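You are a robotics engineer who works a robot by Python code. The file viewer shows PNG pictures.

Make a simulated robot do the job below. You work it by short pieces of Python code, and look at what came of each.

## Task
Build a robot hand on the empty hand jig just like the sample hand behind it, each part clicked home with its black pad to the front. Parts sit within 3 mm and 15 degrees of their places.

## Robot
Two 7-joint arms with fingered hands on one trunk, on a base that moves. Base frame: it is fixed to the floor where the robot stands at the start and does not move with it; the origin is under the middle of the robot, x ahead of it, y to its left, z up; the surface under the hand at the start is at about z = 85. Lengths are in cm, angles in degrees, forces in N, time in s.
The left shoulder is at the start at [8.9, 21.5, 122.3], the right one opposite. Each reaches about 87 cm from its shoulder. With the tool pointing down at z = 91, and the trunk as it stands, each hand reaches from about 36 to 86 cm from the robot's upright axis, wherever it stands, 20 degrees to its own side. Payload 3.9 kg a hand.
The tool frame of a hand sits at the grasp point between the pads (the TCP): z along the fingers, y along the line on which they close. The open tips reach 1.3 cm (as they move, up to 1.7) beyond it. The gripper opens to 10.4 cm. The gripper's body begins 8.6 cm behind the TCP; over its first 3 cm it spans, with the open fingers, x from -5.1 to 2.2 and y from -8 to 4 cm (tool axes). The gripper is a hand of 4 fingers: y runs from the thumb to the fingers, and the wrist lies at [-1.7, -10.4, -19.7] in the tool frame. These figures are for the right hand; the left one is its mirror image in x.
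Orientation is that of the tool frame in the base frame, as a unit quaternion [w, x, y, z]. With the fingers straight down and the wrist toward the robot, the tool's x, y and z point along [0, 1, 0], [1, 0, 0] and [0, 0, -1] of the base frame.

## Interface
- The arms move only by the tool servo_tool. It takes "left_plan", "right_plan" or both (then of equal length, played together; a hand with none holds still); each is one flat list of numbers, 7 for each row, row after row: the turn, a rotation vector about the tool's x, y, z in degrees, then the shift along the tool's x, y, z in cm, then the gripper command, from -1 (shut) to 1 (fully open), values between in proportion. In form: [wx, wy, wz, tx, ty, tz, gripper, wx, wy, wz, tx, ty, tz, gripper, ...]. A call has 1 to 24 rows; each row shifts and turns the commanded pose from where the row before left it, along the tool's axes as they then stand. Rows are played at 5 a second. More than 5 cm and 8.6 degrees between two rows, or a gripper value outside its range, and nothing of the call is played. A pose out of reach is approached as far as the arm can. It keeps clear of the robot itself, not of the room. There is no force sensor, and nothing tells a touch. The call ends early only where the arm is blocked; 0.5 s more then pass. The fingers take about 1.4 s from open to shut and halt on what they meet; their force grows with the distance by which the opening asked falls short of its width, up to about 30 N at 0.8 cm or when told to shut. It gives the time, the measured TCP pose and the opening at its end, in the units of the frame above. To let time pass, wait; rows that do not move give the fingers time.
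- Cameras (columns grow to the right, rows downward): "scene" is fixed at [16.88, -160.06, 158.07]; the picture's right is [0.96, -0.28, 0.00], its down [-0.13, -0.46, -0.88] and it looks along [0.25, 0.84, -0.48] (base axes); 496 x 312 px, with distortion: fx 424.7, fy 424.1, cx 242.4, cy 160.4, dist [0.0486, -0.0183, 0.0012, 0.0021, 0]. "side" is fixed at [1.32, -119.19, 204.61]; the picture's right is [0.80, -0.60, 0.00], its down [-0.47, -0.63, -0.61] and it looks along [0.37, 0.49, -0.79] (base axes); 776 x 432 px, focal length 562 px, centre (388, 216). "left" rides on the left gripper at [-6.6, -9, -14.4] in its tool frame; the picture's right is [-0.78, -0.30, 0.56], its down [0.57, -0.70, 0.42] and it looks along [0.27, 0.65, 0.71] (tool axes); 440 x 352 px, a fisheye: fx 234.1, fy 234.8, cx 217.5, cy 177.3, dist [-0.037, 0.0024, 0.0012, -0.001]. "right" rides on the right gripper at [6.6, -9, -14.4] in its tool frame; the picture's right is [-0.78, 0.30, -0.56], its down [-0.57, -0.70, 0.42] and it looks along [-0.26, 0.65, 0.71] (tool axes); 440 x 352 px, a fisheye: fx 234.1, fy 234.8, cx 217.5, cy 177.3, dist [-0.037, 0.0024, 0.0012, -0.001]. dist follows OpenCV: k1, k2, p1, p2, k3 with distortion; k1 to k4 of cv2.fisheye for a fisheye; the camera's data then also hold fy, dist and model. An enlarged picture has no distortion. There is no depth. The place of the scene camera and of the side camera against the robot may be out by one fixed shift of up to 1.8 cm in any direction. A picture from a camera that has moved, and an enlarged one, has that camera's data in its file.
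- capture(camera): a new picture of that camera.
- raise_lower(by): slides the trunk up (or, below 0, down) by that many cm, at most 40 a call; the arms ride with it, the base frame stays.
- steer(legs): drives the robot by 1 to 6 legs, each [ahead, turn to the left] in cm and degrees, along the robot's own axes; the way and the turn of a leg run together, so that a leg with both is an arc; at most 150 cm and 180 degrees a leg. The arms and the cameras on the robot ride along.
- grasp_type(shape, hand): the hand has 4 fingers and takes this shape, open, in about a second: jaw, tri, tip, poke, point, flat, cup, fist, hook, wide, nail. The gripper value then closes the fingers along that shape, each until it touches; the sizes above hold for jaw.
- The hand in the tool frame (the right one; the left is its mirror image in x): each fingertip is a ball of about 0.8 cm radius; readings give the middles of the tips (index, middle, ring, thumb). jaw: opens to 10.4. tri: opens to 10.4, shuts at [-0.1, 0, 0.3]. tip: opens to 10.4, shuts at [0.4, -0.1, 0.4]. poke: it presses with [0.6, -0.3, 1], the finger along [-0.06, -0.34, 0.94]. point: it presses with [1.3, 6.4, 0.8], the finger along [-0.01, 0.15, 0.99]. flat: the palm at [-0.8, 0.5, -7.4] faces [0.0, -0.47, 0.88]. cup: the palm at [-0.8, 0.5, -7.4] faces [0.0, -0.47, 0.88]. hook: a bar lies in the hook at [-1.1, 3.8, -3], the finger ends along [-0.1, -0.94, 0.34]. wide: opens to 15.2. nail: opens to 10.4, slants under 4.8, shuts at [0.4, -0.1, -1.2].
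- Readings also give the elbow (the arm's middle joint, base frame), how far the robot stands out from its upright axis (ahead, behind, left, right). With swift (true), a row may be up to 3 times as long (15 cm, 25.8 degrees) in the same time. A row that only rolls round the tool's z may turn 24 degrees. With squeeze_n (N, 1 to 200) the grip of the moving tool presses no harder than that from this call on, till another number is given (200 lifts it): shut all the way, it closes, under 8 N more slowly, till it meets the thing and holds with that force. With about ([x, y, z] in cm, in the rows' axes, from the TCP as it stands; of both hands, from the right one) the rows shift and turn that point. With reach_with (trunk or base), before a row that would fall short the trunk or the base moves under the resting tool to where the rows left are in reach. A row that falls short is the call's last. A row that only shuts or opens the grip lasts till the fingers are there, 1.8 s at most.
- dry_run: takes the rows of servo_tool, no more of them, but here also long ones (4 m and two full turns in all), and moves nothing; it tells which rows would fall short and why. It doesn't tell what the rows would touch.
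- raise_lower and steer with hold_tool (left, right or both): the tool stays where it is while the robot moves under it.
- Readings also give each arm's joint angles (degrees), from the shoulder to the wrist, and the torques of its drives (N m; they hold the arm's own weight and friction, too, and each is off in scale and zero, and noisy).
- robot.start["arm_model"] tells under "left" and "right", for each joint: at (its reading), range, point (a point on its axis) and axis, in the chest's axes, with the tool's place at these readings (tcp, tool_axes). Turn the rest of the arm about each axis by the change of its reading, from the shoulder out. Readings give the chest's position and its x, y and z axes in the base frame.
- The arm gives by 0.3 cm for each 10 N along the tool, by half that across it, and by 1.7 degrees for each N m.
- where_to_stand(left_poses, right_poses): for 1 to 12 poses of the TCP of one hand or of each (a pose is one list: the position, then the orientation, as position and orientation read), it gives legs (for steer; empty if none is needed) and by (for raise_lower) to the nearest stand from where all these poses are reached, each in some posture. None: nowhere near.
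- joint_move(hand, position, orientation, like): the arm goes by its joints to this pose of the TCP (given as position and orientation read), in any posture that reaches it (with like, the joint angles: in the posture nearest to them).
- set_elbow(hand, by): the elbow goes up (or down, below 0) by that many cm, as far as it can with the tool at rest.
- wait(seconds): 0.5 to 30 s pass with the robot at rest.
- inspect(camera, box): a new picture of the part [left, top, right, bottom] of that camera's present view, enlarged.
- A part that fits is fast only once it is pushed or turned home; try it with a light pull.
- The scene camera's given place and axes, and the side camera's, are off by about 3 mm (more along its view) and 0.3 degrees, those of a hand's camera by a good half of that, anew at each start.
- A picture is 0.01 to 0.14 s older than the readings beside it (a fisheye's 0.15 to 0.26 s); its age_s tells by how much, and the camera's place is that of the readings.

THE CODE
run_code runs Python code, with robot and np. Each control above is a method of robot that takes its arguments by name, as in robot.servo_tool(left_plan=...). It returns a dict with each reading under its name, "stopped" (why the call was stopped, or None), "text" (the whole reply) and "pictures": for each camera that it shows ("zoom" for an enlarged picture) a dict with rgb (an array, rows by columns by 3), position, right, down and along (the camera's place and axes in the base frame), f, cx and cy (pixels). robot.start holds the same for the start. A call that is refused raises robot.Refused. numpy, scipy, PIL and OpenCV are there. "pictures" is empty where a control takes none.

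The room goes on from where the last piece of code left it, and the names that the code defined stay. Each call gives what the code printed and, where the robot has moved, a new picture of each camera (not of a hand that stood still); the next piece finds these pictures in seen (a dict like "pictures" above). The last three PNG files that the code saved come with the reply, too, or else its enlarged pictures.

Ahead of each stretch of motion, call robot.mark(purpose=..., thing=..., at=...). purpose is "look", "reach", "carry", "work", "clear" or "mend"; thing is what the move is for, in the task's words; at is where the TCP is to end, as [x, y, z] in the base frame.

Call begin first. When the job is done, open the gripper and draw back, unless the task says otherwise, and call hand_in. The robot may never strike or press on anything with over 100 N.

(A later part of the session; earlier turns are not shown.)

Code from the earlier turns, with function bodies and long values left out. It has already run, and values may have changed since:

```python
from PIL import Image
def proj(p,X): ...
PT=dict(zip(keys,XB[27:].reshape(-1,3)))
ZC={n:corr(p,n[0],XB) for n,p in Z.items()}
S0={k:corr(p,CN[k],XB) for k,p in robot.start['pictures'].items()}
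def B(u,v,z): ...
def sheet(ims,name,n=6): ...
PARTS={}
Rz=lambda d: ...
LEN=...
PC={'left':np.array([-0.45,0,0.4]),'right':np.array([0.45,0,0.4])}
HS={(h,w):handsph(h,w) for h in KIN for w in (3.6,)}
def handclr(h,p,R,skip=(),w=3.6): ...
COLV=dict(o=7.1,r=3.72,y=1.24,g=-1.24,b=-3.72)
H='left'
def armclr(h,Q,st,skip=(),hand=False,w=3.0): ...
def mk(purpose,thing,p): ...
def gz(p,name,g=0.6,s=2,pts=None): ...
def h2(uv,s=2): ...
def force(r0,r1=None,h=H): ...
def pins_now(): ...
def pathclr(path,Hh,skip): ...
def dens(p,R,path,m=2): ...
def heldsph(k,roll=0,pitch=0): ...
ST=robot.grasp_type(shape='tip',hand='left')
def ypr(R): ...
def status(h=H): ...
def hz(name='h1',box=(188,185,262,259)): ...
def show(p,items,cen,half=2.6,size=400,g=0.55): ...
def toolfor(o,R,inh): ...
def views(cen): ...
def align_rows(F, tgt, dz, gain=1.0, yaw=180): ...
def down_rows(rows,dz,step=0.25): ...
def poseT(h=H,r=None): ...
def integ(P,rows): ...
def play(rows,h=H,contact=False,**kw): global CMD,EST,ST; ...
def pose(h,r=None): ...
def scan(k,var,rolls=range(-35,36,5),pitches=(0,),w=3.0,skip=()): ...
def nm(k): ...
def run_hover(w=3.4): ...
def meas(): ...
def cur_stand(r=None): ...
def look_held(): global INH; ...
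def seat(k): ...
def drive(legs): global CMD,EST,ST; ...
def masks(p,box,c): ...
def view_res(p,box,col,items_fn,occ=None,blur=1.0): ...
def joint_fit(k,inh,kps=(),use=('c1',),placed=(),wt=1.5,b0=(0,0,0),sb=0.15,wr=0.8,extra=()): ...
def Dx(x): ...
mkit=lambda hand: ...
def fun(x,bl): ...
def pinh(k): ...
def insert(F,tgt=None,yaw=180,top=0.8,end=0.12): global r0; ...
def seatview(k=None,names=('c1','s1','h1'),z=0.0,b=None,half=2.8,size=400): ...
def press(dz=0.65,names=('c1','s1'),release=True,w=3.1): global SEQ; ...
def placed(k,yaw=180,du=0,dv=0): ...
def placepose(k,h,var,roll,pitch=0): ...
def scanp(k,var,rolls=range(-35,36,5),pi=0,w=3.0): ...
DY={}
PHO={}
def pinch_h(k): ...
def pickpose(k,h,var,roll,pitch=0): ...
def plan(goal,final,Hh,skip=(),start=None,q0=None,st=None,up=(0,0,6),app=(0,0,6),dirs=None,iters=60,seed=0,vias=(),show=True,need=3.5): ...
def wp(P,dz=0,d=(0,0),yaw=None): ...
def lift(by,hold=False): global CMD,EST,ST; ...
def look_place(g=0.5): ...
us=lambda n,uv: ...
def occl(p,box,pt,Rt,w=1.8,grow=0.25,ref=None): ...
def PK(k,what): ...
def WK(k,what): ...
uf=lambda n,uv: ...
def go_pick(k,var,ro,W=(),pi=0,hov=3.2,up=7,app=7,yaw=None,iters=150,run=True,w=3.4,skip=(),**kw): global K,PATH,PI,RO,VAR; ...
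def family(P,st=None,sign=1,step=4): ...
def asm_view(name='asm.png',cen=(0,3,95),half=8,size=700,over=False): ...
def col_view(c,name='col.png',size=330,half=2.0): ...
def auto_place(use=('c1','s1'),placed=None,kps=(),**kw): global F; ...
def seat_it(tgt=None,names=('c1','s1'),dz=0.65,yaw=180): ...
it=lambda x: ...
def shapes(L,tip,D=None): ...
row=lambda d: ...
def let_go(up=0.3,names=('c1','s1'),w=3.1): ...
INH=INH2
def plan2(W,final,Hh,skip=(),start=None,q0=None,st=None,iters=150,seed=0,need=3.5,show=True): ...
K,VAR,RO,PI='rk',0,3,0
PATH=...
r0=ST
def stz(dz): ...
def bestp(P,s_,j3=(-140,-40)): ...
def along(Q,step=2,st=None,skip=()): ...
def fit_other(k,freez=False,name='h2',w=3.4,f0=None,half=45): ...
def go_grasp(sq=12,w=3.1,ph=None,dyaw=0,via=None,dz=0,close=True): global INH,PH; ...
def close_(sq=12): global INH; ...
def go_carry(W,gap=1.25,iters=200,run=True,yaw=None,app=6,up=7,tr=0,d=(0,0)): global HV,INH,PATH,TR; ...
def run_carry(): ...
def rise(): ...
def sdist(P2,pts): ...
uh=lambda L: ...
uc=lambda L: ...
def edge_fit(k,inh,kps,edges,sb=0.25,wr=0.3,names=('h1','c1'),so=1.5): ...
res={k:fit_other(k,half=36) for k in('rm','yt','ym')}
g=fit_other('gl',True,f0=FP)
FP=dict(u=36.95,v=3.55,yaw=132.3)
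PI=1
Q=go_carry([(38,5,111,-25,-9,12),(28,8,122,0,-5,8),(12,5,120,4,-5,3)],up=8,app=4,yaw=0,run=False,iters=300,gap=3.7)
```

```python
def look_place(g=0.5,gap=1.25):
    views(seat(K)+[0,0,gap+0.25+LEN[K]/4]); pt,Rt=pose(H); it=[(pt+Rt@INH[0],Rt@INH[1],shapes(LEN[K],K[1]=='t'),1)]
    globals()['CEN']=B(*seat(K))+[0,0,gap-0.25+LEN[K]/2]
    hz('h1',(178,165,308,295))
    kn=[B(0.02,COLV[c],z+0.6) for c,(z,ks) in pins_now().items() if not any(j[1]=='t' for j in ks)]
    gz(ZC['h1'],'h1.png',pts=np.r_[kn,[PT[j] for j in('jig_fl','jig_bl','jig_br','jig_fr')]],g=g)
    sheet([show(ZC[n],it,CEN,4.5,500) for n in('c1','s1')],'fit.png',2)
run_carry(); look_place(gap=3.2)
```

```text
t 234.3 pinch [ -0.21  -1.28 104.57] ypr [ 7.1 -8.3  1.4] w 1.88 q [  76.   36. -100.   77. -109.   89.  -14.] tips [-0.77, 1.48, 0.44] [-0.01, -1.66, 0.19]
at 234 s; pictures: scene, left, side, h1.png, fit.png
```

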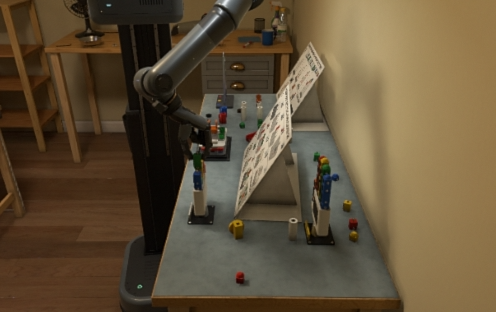

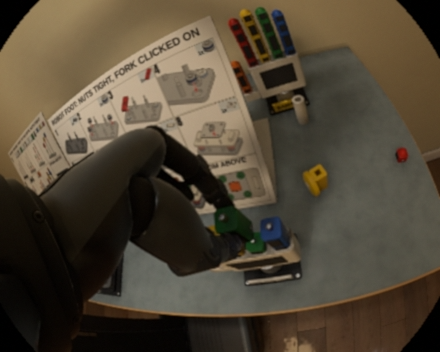

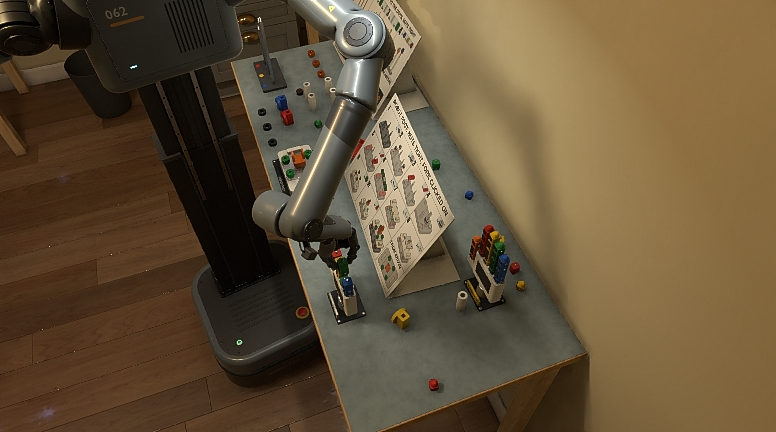

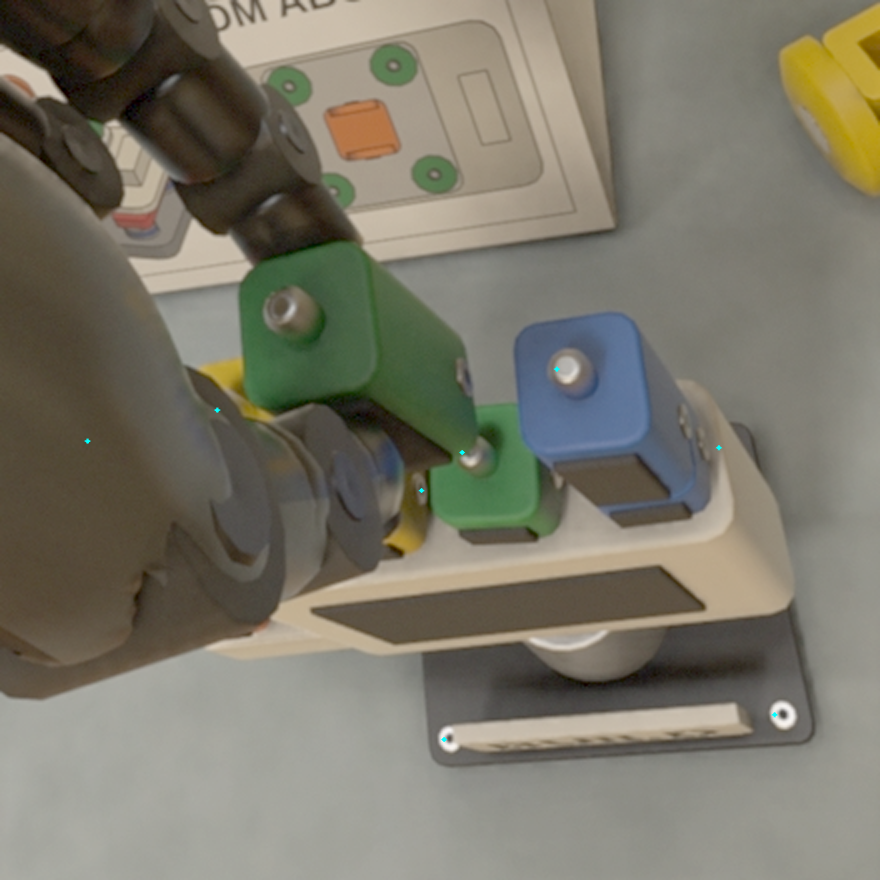

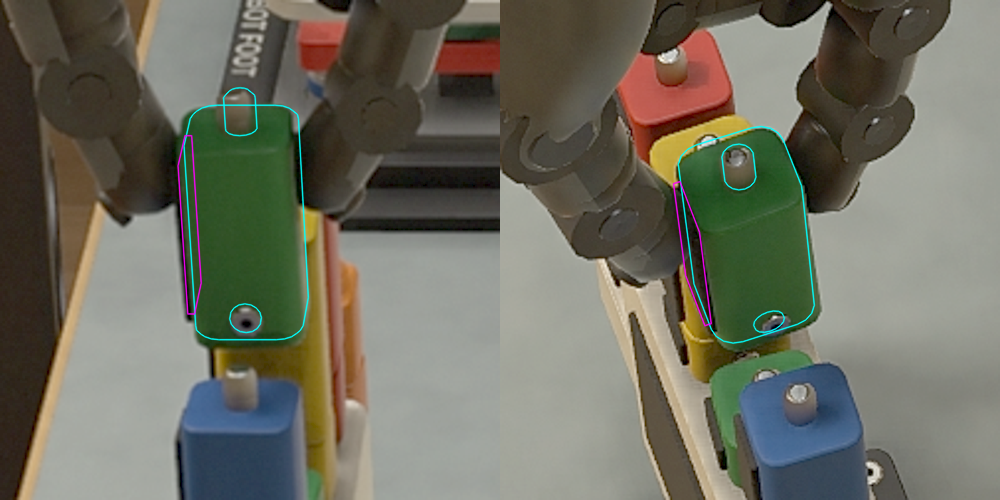

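```python
F=joint_fit(K,INH,kps=[('h1',WK('bl','top'),h2((567,368))),('h1',WK('gk','top'),h2((469,455))),('h1',PT['jig_fl'],h2((450,739))),('h1',PT['jig_fr'],h2((783,714))),('h1',PK(K,'top'),h2((282,306))),('h1',PK(K,'rivR'),h2((464,376))),
 ('c1',PK(K,'top'),us('c1',(236,96))),('c1',PK(K,'rivR'),us('c1',(246,322))),
 ('s1',PK(K,'top'),us('s1',(237,157))),('s1',PK(K,'rivR'),us('s1',(274,324)))],use=('c1','s1'),placed=['b'],sb=0.25)
print([np.round(proj(ZC[n],WK(j,'top'))[0]-us(n,uv),1) for n,j,uv in(('c1','bl',(240,373)),('s1','bl',(299,392)),('s1','rl',(170,55)),('s1','yl',(207,143)),('s1','gk',(265,377)))])
```

```text
part-seat [-0.07 -0.14  3.59] yaw,tilt u,v [-175.1    0.     0.7] bias [-0.05 -0.13  0.16] inhand shift [-0.08 -0.18  0.12] cost 3113 kp res [[-2.0, -0.6], [-0.9, -1.3], [-1.5, 0.7], [-1.5, 0.9], [0.4, -0.4], [1.4, 1.1], [0.3, -0.4], [0.7, -0.1], [-0.5, -0.0], [-0.4, 0.6]]
[array([-0.3, -2.2]), array([-1.6, -0.5]), array([-0.1, -0.8]), array([1. , 2.6]), array([-0.4,  0.5])]
at 234 s; pictures: fit.png
```

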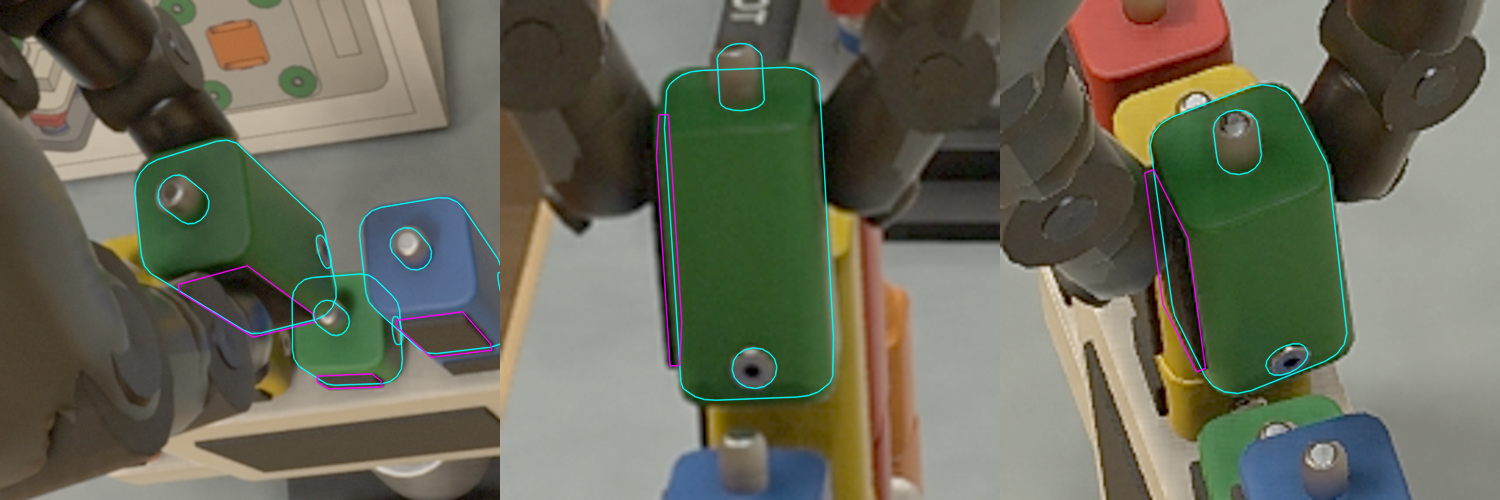

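```python
def insert(F,tgt=None,yaw=180,top=0.8,end=0.12):
    global r0
    tgt=seat(K) if tgt is None else np.array(tgt); mk('carry',nm(K),poseT()[0]+tgt-F['o']); rp=ST
    a=align_rows(F,tgt,top,yaw=yaw); p,R=poseT()
    print('hand at seat',handclr(H,*integ((p,R),np.r_[a,down_rows(a,top+0.15)]),skip=('pin_'+K[0],'col_'+K[0],K),w=2.2))
    rows=np.r_[a,down_rows(a,top-0.85,0.7),down_rows(a,0.85-end)] if top>1 else np.r_[a,down_rows(a,top-end)]
    play(rows,contact=True); status(); print('force',force(rp)); r0=ST
    globals()['INH']=F['inh']
def seat_it(tgt=None,names=('c1','s1'),dz=0.65,yaw=180,top=0.8,lim=3.5):
    rp=ST; insert(F,tgt=tgt,yaw=yaw,top=top); Fo=force(rp)
    if Fo[2]<-lim: print('resistance: not pressing'); sheet(seatview(z=0.12),'fit.png',3); return
    press(dz,names=names)
seat_it(top=3.2,names=('c1','s1'))
```

```text
hand at seat (np.float64(0.059447097814463556), 'pin_y')
t 237.0 pinch [ -0.12  -1.17 101.1 ] ypr [ 2.2 -7.6  1.3] w 1.78 q [  73.   34. -102.   75. -112.   85.  -17.] tips [-0.77, 1.48, 0.44] [0.06, -1.69, 0.31]
force [ 1.25 -0.01 -0.14]
press force [ 0.77 -0.25 -6.66] [-0.77, 1.48, 0.44] [-0.02, -1.58, 0.26]
t 239.7 pinch [ -0.09  -1.16 100.81] ypr [ 2.2 -7.7  1.3] w 3.21 q [  73.   33. -102.   74. -112.   84.  -17.] tips [-0.9, 2.14, 0.34] [0.03, -2.4, 0.27]
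at 240 s; pictures: scene, left, side, fit.png
```

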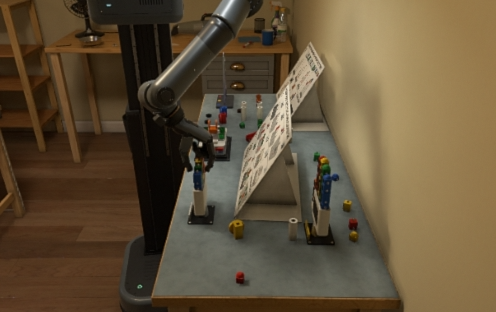

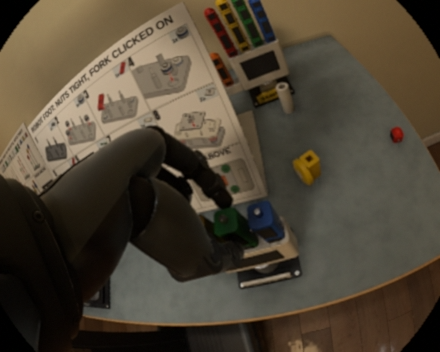

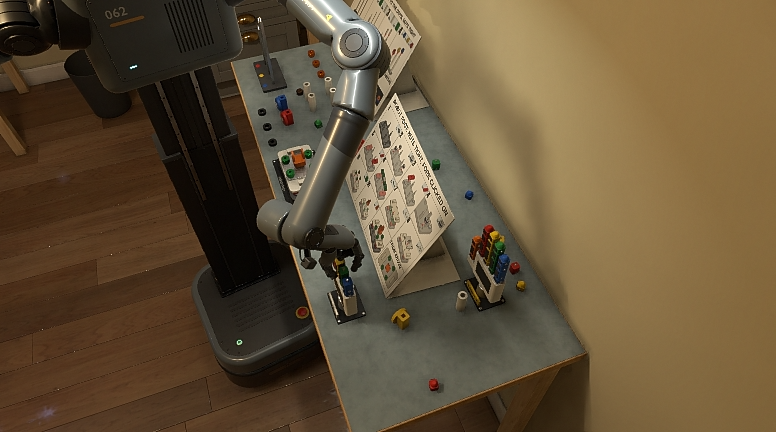

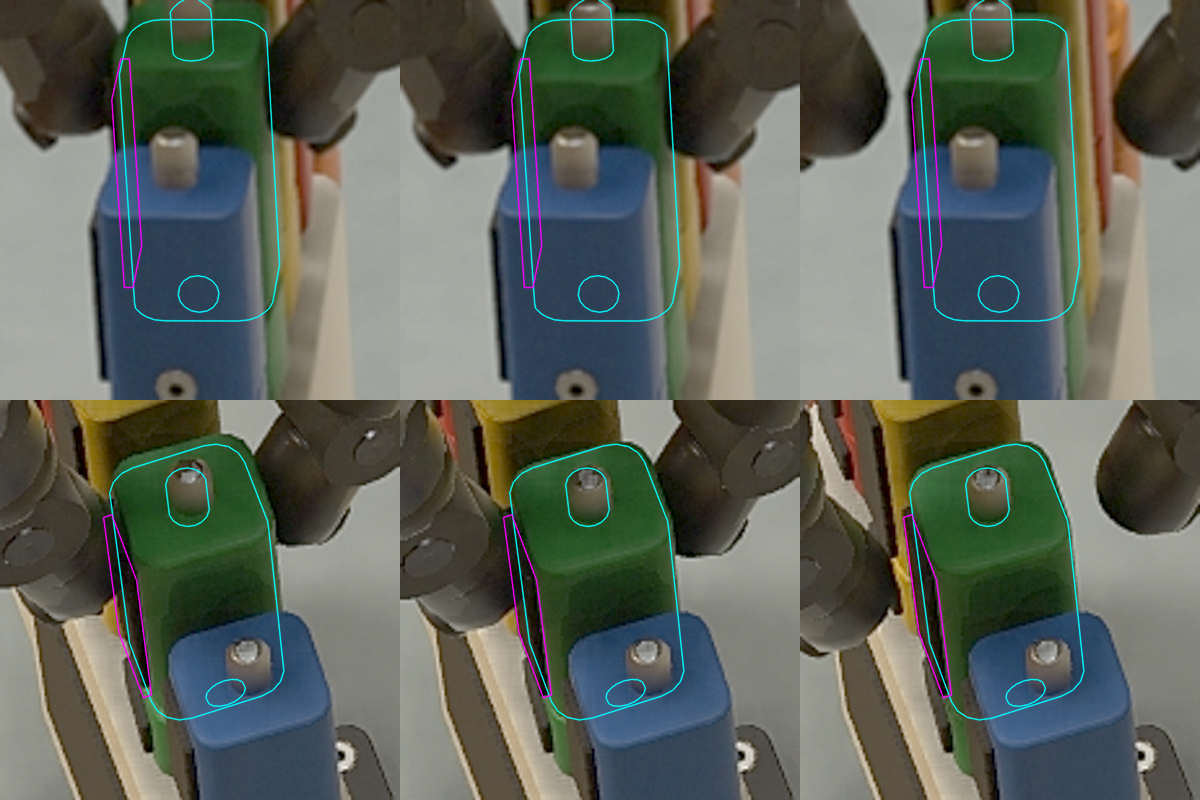

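```python
placed('gl',180); DY['gm']=4; st=cur_stand()
for v in(0,1,3):
    scan('gm',v,range(-30,21,10),[0,12] if v==0 else [0]); scanp('gm',v,range(-30,21,10))
for v,ro,pi in((0,-10,15),(0,-20,12),(3,0,0),(3,10,0),(1,-5,0)):
    print(v,ro,pi); family(pickpose('gm',H,v,ro,pi),sign=1)
```

```text
gm v0 yaw -12 p0: -30:2.9board1 -20:0.1board1 -10:-1.3board1 0:-1.6board1 10:-1.7board1 20:-1.5board1
gm v0 yaw -12 p12: -30:4.1wall -20:2.5board1 -10:1.7board1 0:1.4board1 10:1.3board1 20:1.3board1
gm place v0: -30:1.8col_y -20:1.8col_y -10:1.8col_y 0:1.8col_y 10:1.7col_y 20:1.7col_y
gm v1 yaw 78 p0: -30:-0.6board1 -20:1.5board1 -10:3.5brace1 0:1.3wall 10:-1.3wall 20:-3.6wall
gm place v1: -30:0.3pin_y -20:0.3pin_y -10:0.3pin_y 0:0.3pin_y 10:0.3pin_y 20:0.3pin_y
gm v3 yaw -102 p0: -30:-5.5wall -20:-2.4wall -10:1.0wall 0:4.3wall 10:5.3board1 20:4.6board1
gm place v3: -30:0.2pin_y -20:0.2pin_y -10:0.2pin_y 0:0.2pin_y 10:0.2pin_y 20:0.2pin_y
0 -10 15
   [  47.   74. -130.   77. -160.   16.    1.] 2.4 board1 30.8
   [  35.   80. -112.   75. -145.   15.  -24.] 2.2 board1 31.6
   [  23.   82.  -96.   75. -137.   16.  -39.] 2.1 board1 32.1
   [ -11.   79.  -49.   73. -128.   23.  -70.] 2.0 board1 31.9
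   [ -21.   73.  -32.   72. -129.   27.  -80.] 2.0 board1 30.7
   [ -30.   62.  -12.   72. -133.   33.  -93.] 2.0 board1 28.0
   [ -33.   43.   11.   73. -142.   42. -111.] 2.1 board1 22.4
   [ -23.   14.   44.   77. -160.   52. -142.] 2.3 board1 12.9
0 -20 12
   [  -9.   80.  -55.   78. -160.   18.  -29.] 2.4 board1 32.1
   [ -31.   66.  -18.   73. -139.   19.  -75.] 2.0 board1 28.8
   [ -36.   45.    7.   72. -135.   27. -107.] 1.9 board1 22.7
   [ -35.   33.   19.   73. -138.   32. -122.] 1.9 board1 18.5
   [ -18.    2.   60.   76. -153.   46. -161.] 2.1 board1 9.5
3 0 0
   [  35.   72. -136.   77.  104.   48.    6.] 2.3 board1 30.5
   [  25.   78. -118.   78.   95.   41.    5.] 2.7 board1 31.4
   [  1.  80. -83.  78.  81.  30.   5.] 3.5 board1 32.2
   [-11.  78. -65.  77.  70.  24.   9.] 3.6 wall 31.7
   [-20.  73. -51.  75.  55.  21.  17.] 3.7 wall 30.6
   [-27.  67. -39.  71.  33.  19.  31.] 3.7 wall 29.1
   [-29.  62. -31.  67.  12.  20.  45.] 3.8 wall 27.6
   [-31.  58. -24.  63.  -4.  22.  55.] 3.9 wall 26.3
   [-31.  53. -17.  60. -20.  25.  65.] 4.0 wall 24.9
   [-31.  48.  -8.  57. -35.  29.  72.] 4.1 wall 23.4
   [-30.  43.   1.  55. -50.  33.  78.] 4.2 wall 21.7
   [-29.  36.  13.  54. -66.  38.  82.] 4.3 wall 19.9
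   [-24.  25.  34.  53. -91.  49.  85.] 4.3 wall 16.9
   [ -10.   12.   69.   56. -124.   65.   80.] 4.2 wall 14.0
   [  -1.    8.   86.   58. -139.   71.   74.] 3.8 board1 13.2
3 10 0
   [  35.   74. -131.   83.  117.   48.  -15.] -0.4 board1 30.8
   [  22.   80. -110.   84.  111.   40.  -20.] 0.2 board1 31.8
   [ 11.  81. -95.  85. 108.  36. -22.] 0.5 board1 32.2
   [ -7.  81. -70.  85. 103.  27. -27.] 0.6 board1 32.2
   [-21.  76. -48.  85.  97.  19. -30.] 0.7 board1 31.2
   [-31.  68. -30.  84.  87.  10. -31.] 0.8 board1 29.3
   [-35.  62. -22.  83.  73.   6. -24.] 1.0 board1 27.6
   [-36.  59. -20.  82.  59.   6. -12.] 1.6 board1 26.6
   [-36.  57. -20.  80.  45.   6.  -0.] 2.5 board1 26.0
   [-36.  55. -18.  77.  27.   8.  15.] 3.8 board1 25.1
   [-36.  51. -15.  72.   4.  11.  34.] 5.8 board1 23.9
   [-36.  46.  -9.  68. -19.  15.  51.] 6.8 board1 22.4
   [-35.  42.  -3.  65. -35.  19.  61.] 6.4 board2 21.0
   [-34.  36.   7.  62. -54.  24.  70.] 5.8 board2 19.0
   [-32.  30.  17.  61. -69.  30.  75.] 5.6 board2 17.1
   [-29.  23.  29.  61. -84.  37.  78.] 5.5 board2 15.1
   [ -23.   14.   45.   61. -101.   46.   77.] 5.5 board2 13.0
   [ -14.    6.   63.   63. -117.   55.   74.] 5.7 board2 11.5
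   [  -1.    1.   88.   65. -135.   66.   66.] 3.8 board1 10.5
   [  12.    1.  109.   67. -150.   73.   57.] 1.4 board1 9.7
1 -5 0
   [  50.   61. -143.   53.  -40.   47.  -23.] 3.4 wall 28.4
   [  44.   64. -128.   52.  -54.   51.  -19.] 3.2 wall 28.9
   [  36.   67. -111.   51.  -67.   56.  -16.] 3.1 wall 29.3
   [ 28.  68. -94.  50. -78.  61. -15.] 3.0 wall 29.6
   [ 20.  67. -77.  50. -90.  66. -14.] 3.0 wall 29.4
   [  12.   65.  -59.   50. -101.   71.  -15.] 3.0 wall 28.8
   [   6.   61.  -44.   50. -112.   76.  -16.] 3.1 wall 28.0
   [   1.   57.  -29.   51. -124.   81.  -18.] 3.2 wall 26.8
   [  -3.   51.  -14.   52. -136.   85.  -21.] 3.3 wall 25.2
   [  -6.   42.    4.   55. -153.   91.  -27.] 1.7 board1 22.5
   [  0.  15.  47.  65. 159.  95. -50.] -3.2 board1 14.2
   [  7.   7.  63.  69. 143.  91. -59.] -3.6 board1 11.4
   [ 23.  -0.  89.  73. 121.  81. -70.] -2.8 board1 9.8
   [ 38.   1. 111.  74. 103.  69. -75.] -2.2 board1 11.2
   [ 47.   6. 126.  74.  90.  59. -76.] -1.2 board1 14.2
   [ 55.  15. 141.  73.  74.  49. -74.] 0.3 board1 18.0
at 240 s; pictures: none, as the robot has not moved
```

```python
PHO['gm']=1.85
for ro,pi in((-10,15),(-10,17),(-14,16),(-6,17)):
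    P=pickpose('gm',H,0,ro,pi); print(ro,pi,handclr(H,*P,skip=('gm','table'),w=3.0),handclr(H,*P,skip=('gm',),w=3.0),bestp(P,st,(-147,-60)))
Q=go_pick('gm',0,-10,[(12,8,118,10,-3,3),(28,24,119,10,-2,9),(38,31,110,5,-4,17)],pi=17,up=8,app=8,yaw=-8,run=False,iters=300); print(np.round(Q[::3])); along(Q)
print(pathclr(dens(*poseT(),PATH),HS[(H,3.6)],('gm','table'))[0].round(1)[::2])
```

```text
-10 15 (np.float64(2.511383118808479), 'board1') (np.float64(0.27847374455031493), 'table') ([25, 82, -99, 75, -138, 16, -37], np.float64(2.1), 'board1')
-10 17 (np.float64(3.125878040440387), 'board1') (np.float64(0.19850517806633072), 'table') ([24, 82, -99, 72, -125, 12, -50], np.float64(2.6), 'board1')
-14 16 (np.float64(2.9534925260592066), 'board1') (np.float64(0.2378262648191376), 'table') ([21, 83, -95, 75, -145, 13, -29], np.float64(2.6), 'board1')
-6 17 (np.float64(3.0139203277614293), 'board1') (np.float64(0.19930198013739564), 'table') ([26, 82, -100, 71, -117, 15, -60], np.float64(2.4), 'board1')
cost 43.1 rows 20 ik True hand 0.8 pin_y (short 0.6) arm 1.9 board1 (end 2.7) self 24.4 jm 14 dq 19 qend [  38.   79. -118.   73. -139.   11.  -28.]
[[0, -1, 109, 2, -8, 1], [12, 8, 118, 21, -3, 3], [29, 24, 119, 10, -2, 9], [37, 30, 110, 6, -4, 17], [38, 33, 95, -8, -10, 17]]
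[[  74.   34. -102.   75. -112.   85.  -17.]
 [  77.   38. -101.   81. -110.   88.  -17.]
 [  81.   48.  -99.   91. -106.   92.  -15.]
 [  82.   60.  -99.  100. -101.   94.  -14.]
 [  83.   74.  -99.  108.  -99.   95.  -16.]
 [  83.   89. -101.  117. -102.   92.  -23.]
 [  82.  105. -103.  123. -107.   86.  -35.]
 [  79.  120. -105.  125. -110.   78.  -49.]
 [  75.  127. -110.  120. -110.   65.  -61.]
 [  72.  125. -118.  110. -107.   50.  -71.]
 [  68.  116. -127.  102. -106.   33.  -72.]
 [  61.  101. -133.   92. -116.   16.  -57.]
 [  48.   90. -124.   85. -134.   12.  -35.]
 [  43.   85. -121.   80. -137.   12.  -31.]
 [  38.   79. -118.   73. -139.   11.  -28.]]
6.8bo 6.8bo 6.8bo 6.8bo 6.8bo 6.8bo 6.8bo 6.8bo 6.8bo 6.8bo 6.8bo 6.8bo 6.8bo 6.8bo 5.9wa 4.6wa 4.3wa 4.2bo 2.3bo 1.9bo 2.0bo 2.7bo
[0.8 1.6 4.5 7.2 7.8 7.8 7.8 7.8 6.2 5.3 5.9 5.4 4.6 4.8 5.2 4.2 3.9 3.7 3.  2.5]
at 240 s; pictures: none, as the robot has not moved
```

```python
Q=go_pick('gm',0,-11,[(12,8,118,10,-3,3),(28,24,119,10,-2,9),(38.5,31,110,5,-5,19)],pi=20,up=8,app=8,yaw=-8,run=False,iters=300); print(np.round(Q[::3])); along(Q)
print(pathclr(dens(*poseT(),PATH),HS[(H,3.6)],('gm','table'))[0].round(1)[::2])
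```

```text
cost 15.3 rows 20 ik True hand 0.8 pin_y (short 0.0) arm 2.9 board1 (end 3.5) self 24.4 jm 14 dq 13 qend [  41.   77. -127.   68. -114.    1.  -47.]
[[0, -1, 110, 0, -8, 1], [11, 7, 117, 19, -4, 4], [27, 24, 119, 10, -3, 10], [36, 29, 110, 21, -4, 18], [38, 33, 94, -7, -11, 19]]
[[  74.   34. -102.   75. -112.   85.  -17.]
 [  77.   38. -101.   81. -110.   88.  -17.]
 [  81.   47.  -99.   91. -107.   91.  -16.]
 [  82.   60.  -99.   99. -102.   93.  -15.]
 [  83.   73.  -99.  108. -100.   93.  -17.]
 [  82.   89. -101.  117. -103.   90.  -23.]
 [  82.  105. -103.  124. -107.   85.  -34.]
 [  80.  120. -105.  127. -109.   78.  -48.]
 [  76.  125. -110.  120. -108.   67.  -55.]
 [  73.  122. -118.  110. -104.   53.  -60.]
 [  68.  114. -127.  101. -102.   35.  -64.]
 [  60.  101. -133.   91. -105.   15.  -62.]
 [  49.   89. -128.   81. -116.    6.  -51.]
 [  46.   84. -129.   75. -115.    3.  -49.]
 [  41.   77. -127.   68. -114.    1.  -47.]]
6.8bo 6.8bo 6.8bo 6.8bo 6.8bo 6.8bo 6.8bo 6.8bo 6.8bo 6.8bo 6.8bo 6.8bo 6.8bo 6.8bo 6.5wa 5.1wa 4.3wa 3.8wa 3.0bo 2.9bo 3.0bo 3.5bo
[0.8 1.6 4.6 7.4 7.8 7.8 7.8 7.8 6.  5.2 5.5 5.4 4.  3.8 5.4 5.2 4.5 3.9 3.5 3.3]
at 240 s; pictures: none, as the robot has not moved
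```

```python
Q=go_pick('gm',0,-8,[(12,8,118,15,-3,3),(28,24,119,12,-2,9),(37.5,30,110,10,-4,16)],pi=16,up=9,app=8,yaw=-8,run=False,iters=100); print(np.round(Q[::4])); along(Q)
e=armclr(H,Q,cur_stand(),())[0]
if e.min()>1.2: run_hover(3.3)
```

```text
cost 50.5 rows 20 ik True hand 0.8 pin_y (short 0.7) arm 1.5 board1 (end 2.4) self 24.4 jm 14 dq 16 qend [  40.   78. -121.   74. -138.   13.  -28.]
[[0, -1, 110, 2, -8, 1], [12, 8, 118, 15, -3, 3], [28, 24, 119, 12, -2, 9], [38, 30, 110, 10, -4, 16], [38, 33, 95, -8, -8, 16]]
[[  74.   34. -102.   75. -112.   85.  -17.]
 [  79.   41. -100.   84. -109.   90.  -17.]
 [  83.   56.  -99.   98. -104.   93.  -16.]
 [  84.   74. -100.  109. -101.   94.  -19.]
 [  84.   94. -102.  120. -104.   90.  -28.]
 [  81.  115. -105.  126. -109.   82.  -43.]
 [  76.  126. -111.  121. -110.   67.  -58.]
 [  72.  122. -122.  108. -108.   46.  -67.]
 [  65.  106. -132.   96. -113.   24.  -61.]
 [  50.   89. -127.   85. -134.   15.  -36.]
 [  44.   82. -123.   78. -137.   14.  -30.]]
6.8bo 6.8bo 6.8bo 6.8bo 6.8bo 6.8bo 6.8bo 6.8bo 6.8bo 6.8bo 6.8bo 6.8bo 6.8bo 6.8bo 6.2wa 5.0wa 4.8wa 4.0bo 2.0bo 1.6bo 1.6bo 2.4bo
t 244.2 pinch [37.95 33.42 89.97] ypr [-7.6 -8.  16. ] w 3.49 q [  42.   87. -118.   82. -133.   15.  -38.] tips [-0.9, 2.24, 0.41] [0.0, -2.63, 0.31]
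seen at [37.91 33.38 -5.93] map [ 37.77  33.39 -11.5 ] cost 623
at 244 s; pictures: scene, left, side, fit.png
```

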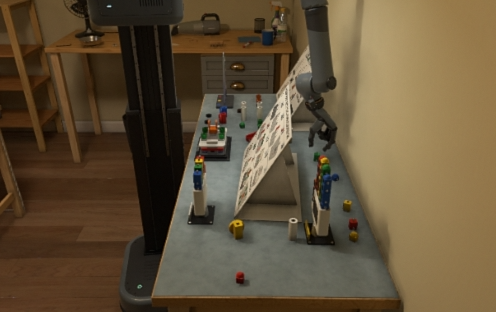

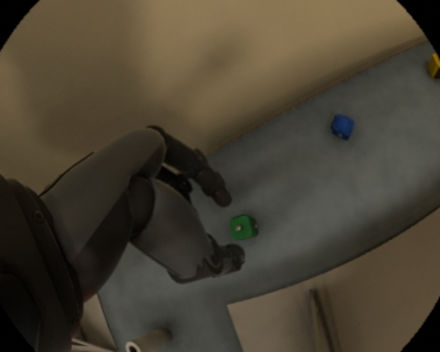

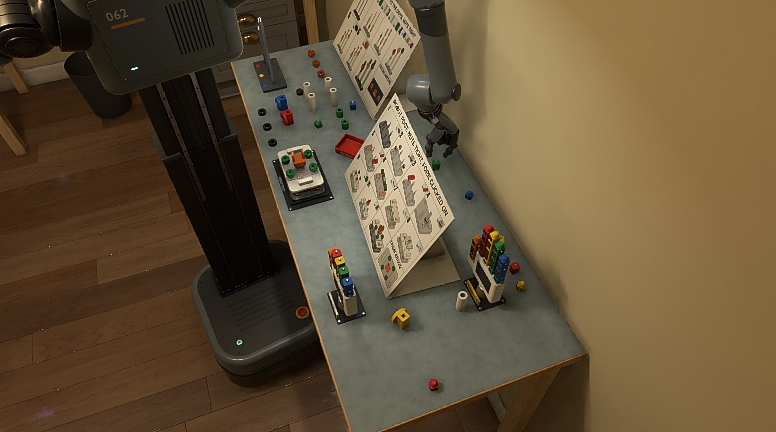

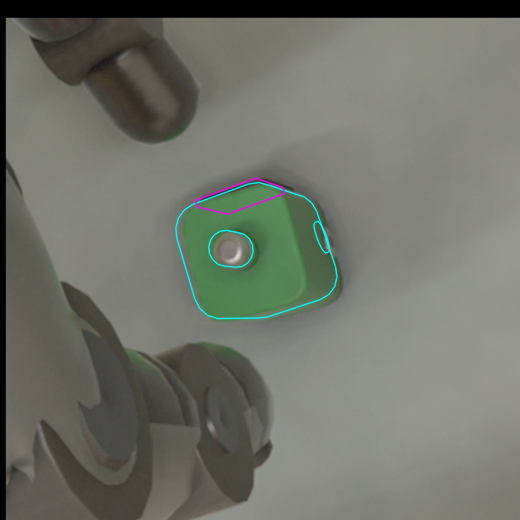

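```python
FP=dict(u=37.91,v=33.35,yaw=-9); PI=13; go_grasp(dyaw=4,dz=-0.05,w=3.2)
```

```text
rows 4 ik True arm 0.9 board1 self 31.7 hand 1.4 board1 @1 jm 22 q [  34.   81. -111.   77. -142.   20.  -27.]
t 247.3 pinch [37.99 33.31 86.64] ypr [-5. -8. 13.] w 1.78 q [  34.   81. -110.   77. -142.   20.  -27.] tips [-0.79, 1.45, 0.42] [0.12, -1.72, 0.16]
in hand: shift [-0.12  0.19  0.12] yaw,tilt [-9.1  4.9 -4.6] was [-9.  0. -0.] cost 101
at 247 s; pictures: scene, left, side, fit.png
```

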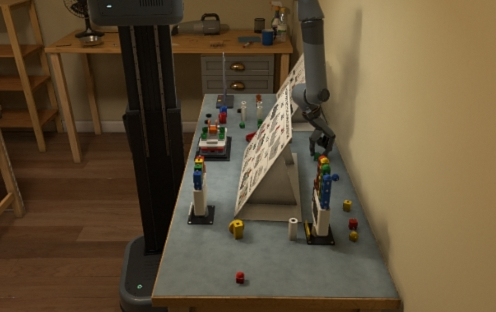

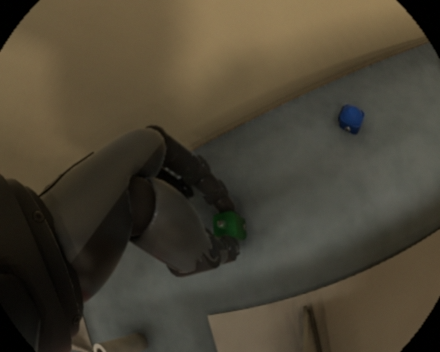

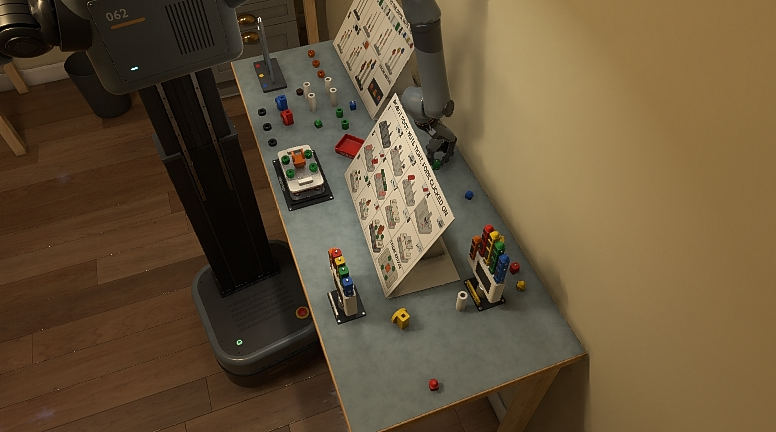

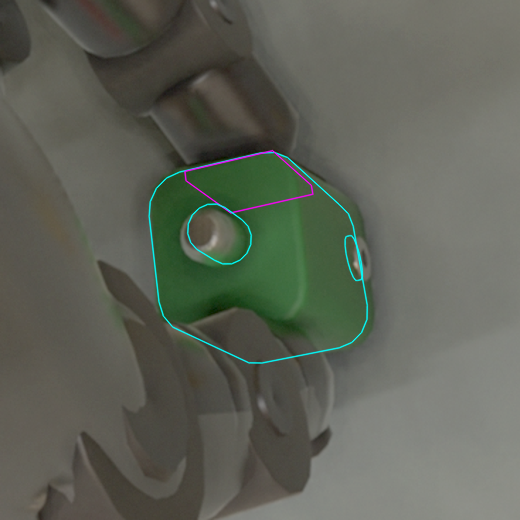

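```python
def cmp(cam,box,s=5):
    a=np.asarray(S0[cam]['rgb']); b=robot.capture(camera=cam)['pictures'][cam]['rgb']
    f=lambda x:np.asarray(Image.fromarray(np.asarray(x).astype(np.uint8)).crop(box).resize(((box[2]-box[0])*s,(box[3]-box[1])*s),Image.BICUBIC))
    return np.hstack([f(a),f(b)])
Image.fromarray(cmp('scene',(225,60,345,230),4)).save('cmp.png')
PI=6
Q=go_carry([(39,31,108,5,-5,18),(29,24,121,20,-2,10),(15,16,122,75,-5,3),(3,5,117,145,-8,2)],up=6,d=(1.2,0),app=5,yaw=180,run=False,iters=300); print(np.round(Q[::4])); along(Q); print(ypr(HV[1]))
print(pathclr(dens(*poseT(),PATH),heldsph(K,RO,PI),('gm','table'))[0].round(1)[::2])
```

```text
cost 25.4 rows 32 ik True hand 0.5 pin_g (short 0.0) arm 2.3 board1 (end 6.8) self 25.0 jm 17 dq 12 qend [  69.   53. -103.   70.  -44.   48.  106.]
[[40, 33, 86, -6, -8, 14], [38, 32, 104, 6, -4, 18], [29, 24, 122, 16, -2, 10], [15, 17, 122, 77, -8, 3], [4, 4, 116, 146, -8, 0], [0, -1, 110, 180, -12, 8]]
[[  35.   80. -112.   75. -138.   17.  -30.]
 [  48.   88. -125.   81. -121.   15.  -44.]
 [  64.  107. -128.   96. -106.   29.  -64.]
 [  71.  122. -119.  111. -108.   50.  -64.]
 [  77.  127. -108.  121. -108.   71.  -58.]
 [  81.  122. -102.  124. -103.   87.  -43.]
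 [  83.  112. -101.  122.  -96.   94.  -20.]
 [  84.  101. -101.  118.  -87.   98.    2.]
 [  84.   92. -100.  113.  -77.   98.   21.]
 [  82.   84. -100.  105.  -69.   95.   36.]
 [  80.   78.  -99.   97.  -60.   90.   48.]
 [  78.   72.  -99.   89.  -53.   84.   59.]
 [  75.   68.  -98.   84.  -47.   77.   70.]
 [  74.   64.  -99.   81.  -45.   68.   83.]
 [  74.   60. -101.   78.  -45.   58.   98.]
 [  71.   55. -103.   73.  -45.   50.  106.]
 [  69.   53. -103.   70.  -44.   48.  106.]]
2.3bo 2.6bo 2.4bo 4.0wa 4.3wa 5.7wa 6.8bo 6.8bo 6.8bo 6.8bo 6.8bo 6.8bo 6.8bo 6.8bo 6.8bo 6.8bo 6.8bo 6.8bo 6.8bo 6.8bo 6.8bo 6.8bo 6.8bo 6.8bo 6.8bo 6.8bo 6.8bo 6.8bo 6.8bo 6.8bo 6.8bo 6.8bo 6.8bo 6.8bo
[-176.45  -12.22    7.77]
[2.7 2.5 2.7 3.1 3.8 5.1 5.2 4.2 5.4 7.  7.8 7.8 7.8 7.8 7.8 7.8 7.8 7.8 7.8 7.8 7.8 7.8 7.8 7.8 7.8 7.8 7.8 7.8 7.2 5.5 3.  1.1]
at 247 s; pictures: cmp.png
```

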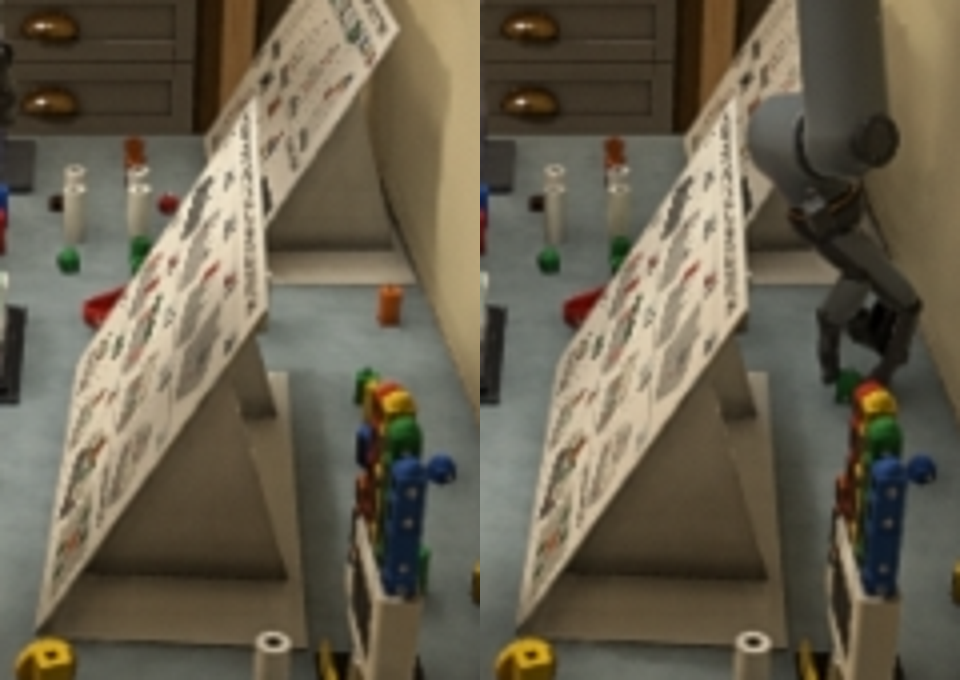

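```python
INH=INH2; HV=toolfor(seat(K)+[0,0,1.25],Rz(180),INH); TR=0
W=[(39.6,33,89.5,-4,-8,15),(39,32,104,6,-4,18),(29,24,122,16,-2,10),(15,17,122,77,-8,3),(4,4,116,146,-8,0),wp(HV,5,yaw=180),wp(HV,0,yaw=180)]
PATH,Q=plan2(W,HV,heldsph(K,RO,PI),(K,'table'),iters=0); along(Q,1)
print([np.round(p+R@PC[H],1).tolist() for p,R in PATH[:6]]); print(pathclr(dens(*poseT(),PATH),heldsph(K,RO,PI),('gm','table'))[0].round(1)[:20])
```

```text
cost 52.3 rows 32 ik True hand 0.5 pin_g (short 1.0) arm 1.7 board1 (end 6.8) self 24.7 jm 17 dq 15 qend [  68.   53. -102.   70.  -45.   48.  106.]
[[40, 33, 90, -4, -8, 15], [39, 32, 104, 6, -4, 18], [29, 24, 122, 16, -2, 10], [15, 17, 122, 77, -8, 3], [4, 4, 116, 146, -8, 0], [0, -1, 110, 184, -12, 8]]
1.7bo 1.8bo 2.1bo 2.7bo 3.4bo 3.2wa 3.0wa 2.9wa 3.4wa 4.0wa 5.1wa 6.2wa 6.8bo 6.8bo 6.8bo 6.8bo 6.8bo 6.8bo 6.8bo 6.8bo 6.8bo 6.8bo 6.8bo 6.8bo 6.8bo 6.8bo 6.8bo 6.8bo 6.8bo 6.8bo 6.8bo 6.8bo 6.8bo 6.8bo 6.8bo 6.8bo 6.8bo 6.8bo 6.8bo 6.8bo 6.8bo 6.8bo 6.8bo 6.8bo 6.8bo 6.8bo 6.8bo 6.8bo 6.8bo 6.8bo 6.8bo 6.8bo 6.8bo 6.8bo 6.8bo 6.8bo 6.8bo 6.8bo 6.8bo 6.8bo 6.8bo 6.8bo 6.8bo 6.8bo 6.8bo 6.8bo 6.8bo
[[38.7, 33.2, 87.9], [39.5, 32.9, 90.9], [39.3, 32.6, 95.6], [39.1, 32.2, 100.4], [38.1, 31.3, 104.8], [36.3, 29.8, 108.8]]
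[2.1 2.3 2.7 2.2 2.2 2.3 2.4 2.5 3.1 3.6 4.5 5.5 5.6 4.9 4.9 5.6 6.1 7.  7.4 7.8]
at 247 s; pictures: none, as the robot has not moved
```

```python
run_carry(); look_place()
```

```text
t 254.8 pinch [ -0.06  -1.22 104.88] ypr [-176.5  -12.3    8. ] w 1.68 q [ 65.  52. -98.  69. -50.  50. 108.] tips [-0.79, 1.45, 0.42] [0.01, -1.71, 0.28]
at 255 s; pictures: scene, left, side, h1.png, fit.png
```

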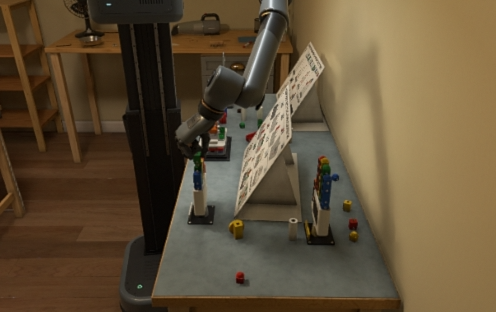

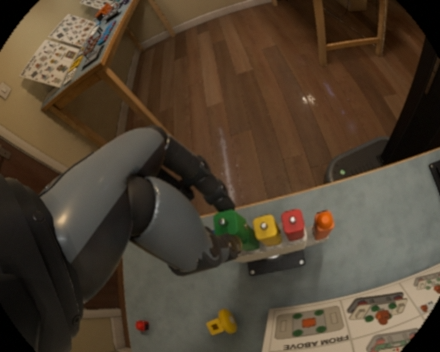

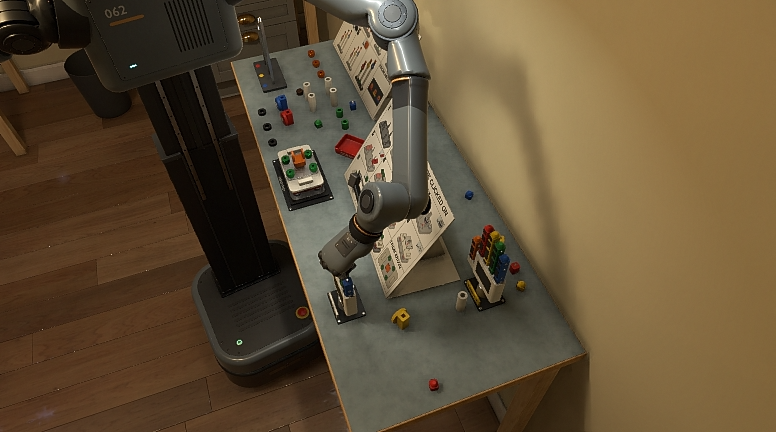

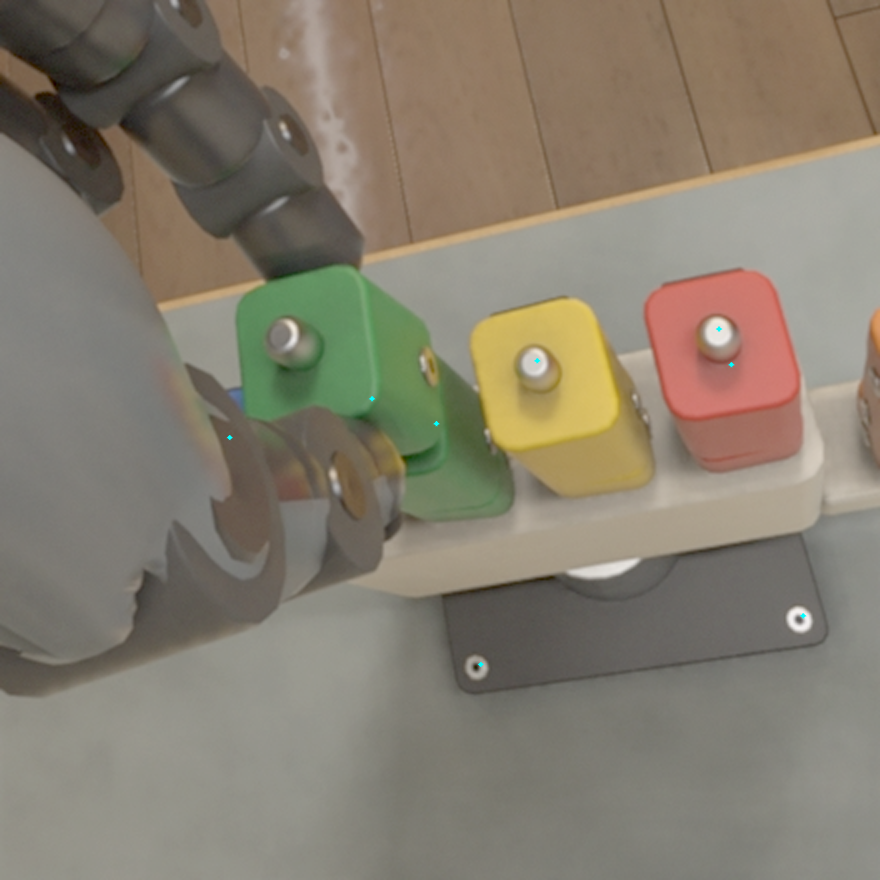

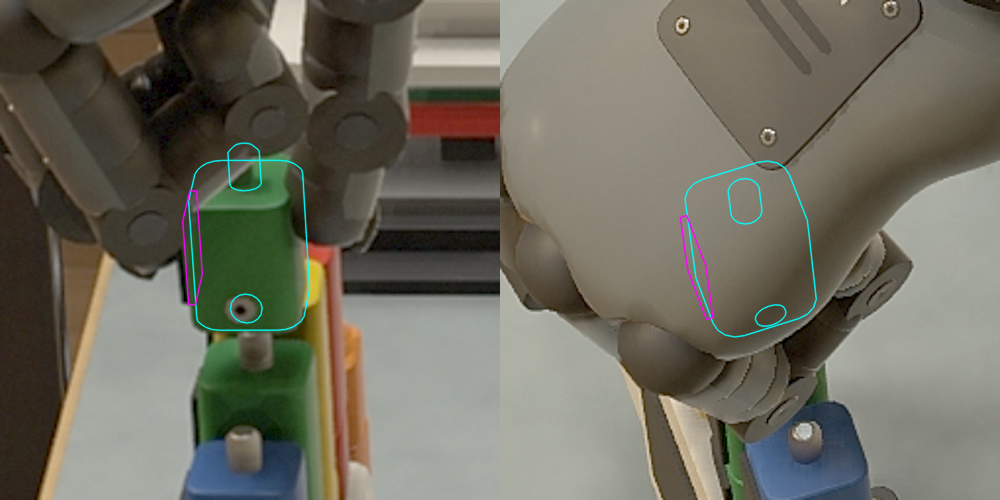

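```python
hh=lambda L:[h2(q) for q in L]; cc=lambda L:[us('c1',q) for q in L]; ss=lambda L:[us('s1',(q[0]-500,q[1])) for q in L]
F=edge_fit(K,INH,[('h1',WK('yl','top'),h2((534,362))),('h1',WK('rl','top'),h2((718,330))),('h1',PT['jig_bl'],h2((799,620))),('h1',PT['jig_br'],h2((477,667))),('h1',PK(K,'top'),h2((283,334))),('h1',PK(K,'rivL'),h2((428,366))),
 ('c1',PK(K,'rivR'),us('c1',(240,309))),('c1',WK('bl','top'),us('c1',(244,433))),('c1',WK('gl','base'),us('c1',(257,360)))],
 [('h1',None,'body',hh([(270,282),(335,266),(237,330),(245,400),(395,299),(410,454),(436,441)])),('h1','gl','body',hh([(470,388)])),('h1','yl','body',hh([(510,312),(565,298),(474,360),(486,420)])),('h1','rl','body',hh([(690,280),(740,270),(648,330),(795,350)])),
  ('c1',None,'body',cc([(191,300),(302,270),(304,310),(220,332),(285,332)])),('c1','gl','body',cc([(199,400),(319,400),(225,341),(295,341)]))])
```

```text
part-seat [-0.06  0.23  1.04] yaw,tilt u,v [178.8  -2.1  -3.5] bias [ 0.07 -0.02  0.19] px [-0.5 -0.7  0.   0.   0.3  0.5] cost 52.9 res [-0.1, 0.3, -0.3, 0.3, 1.8, -0.8, 0.7, 0.0, 0.7, -0.6, 0.9, 0.2, 0.9, 1.2, -1.1, -2.6, -0.3, 2.7, 0.6, 0.8, -0.0, -1.0, -0.1, 1.5, 1.7, -1.5, 0.5, 1.6, -0.9, -1.0, -0.0, 0.3, -1.2, -1.2, -0.2, -2.4, 0.4, -0.4, 1.0, 0.6, 1.4, -0.1, -0.1]
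at 255 s; pictures: fit.png
```

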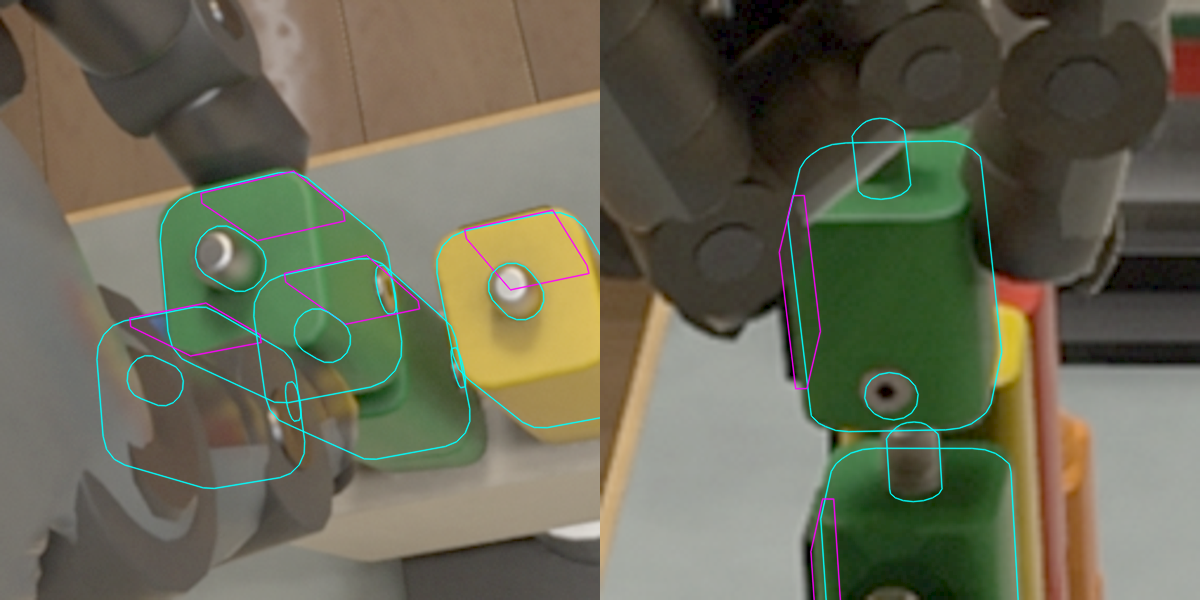

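```python
F['o']=F['o']+[-0.05,-0.01,0]; seat_it(names=('c1','h1'))
```

```text
hand at seat (np.float64(1.561335055020922), 'col_y')
t 256.1 pinch [  0.11  -1.33 103.97] ypr [-174.9   -8.9    5.7] w 1.68 q [ 62.  54. -95.  71. -48.  45. 104.] tips [-0.79, 1.45, 0.42] [0.01, -1.71, 0.28]
force [0.62 1.25 0.32]
press force [-1.06 -1.87 -9.1 ] [-0.7, 1.36, 0.37] [0.01, -1.71, 0.28]
t 258.5 pinch [  0.09  -1.34 103.62] ypr [-174.9   -8.9    5.6] w 3.09 q [ 62.  54. -95.  70. -48.  45. 104.] tips [-0.89, 2.38, 0.48] [0.08, -2.36, 0.33]
at 258 s; pictures: scene, left, side, fit.png
```

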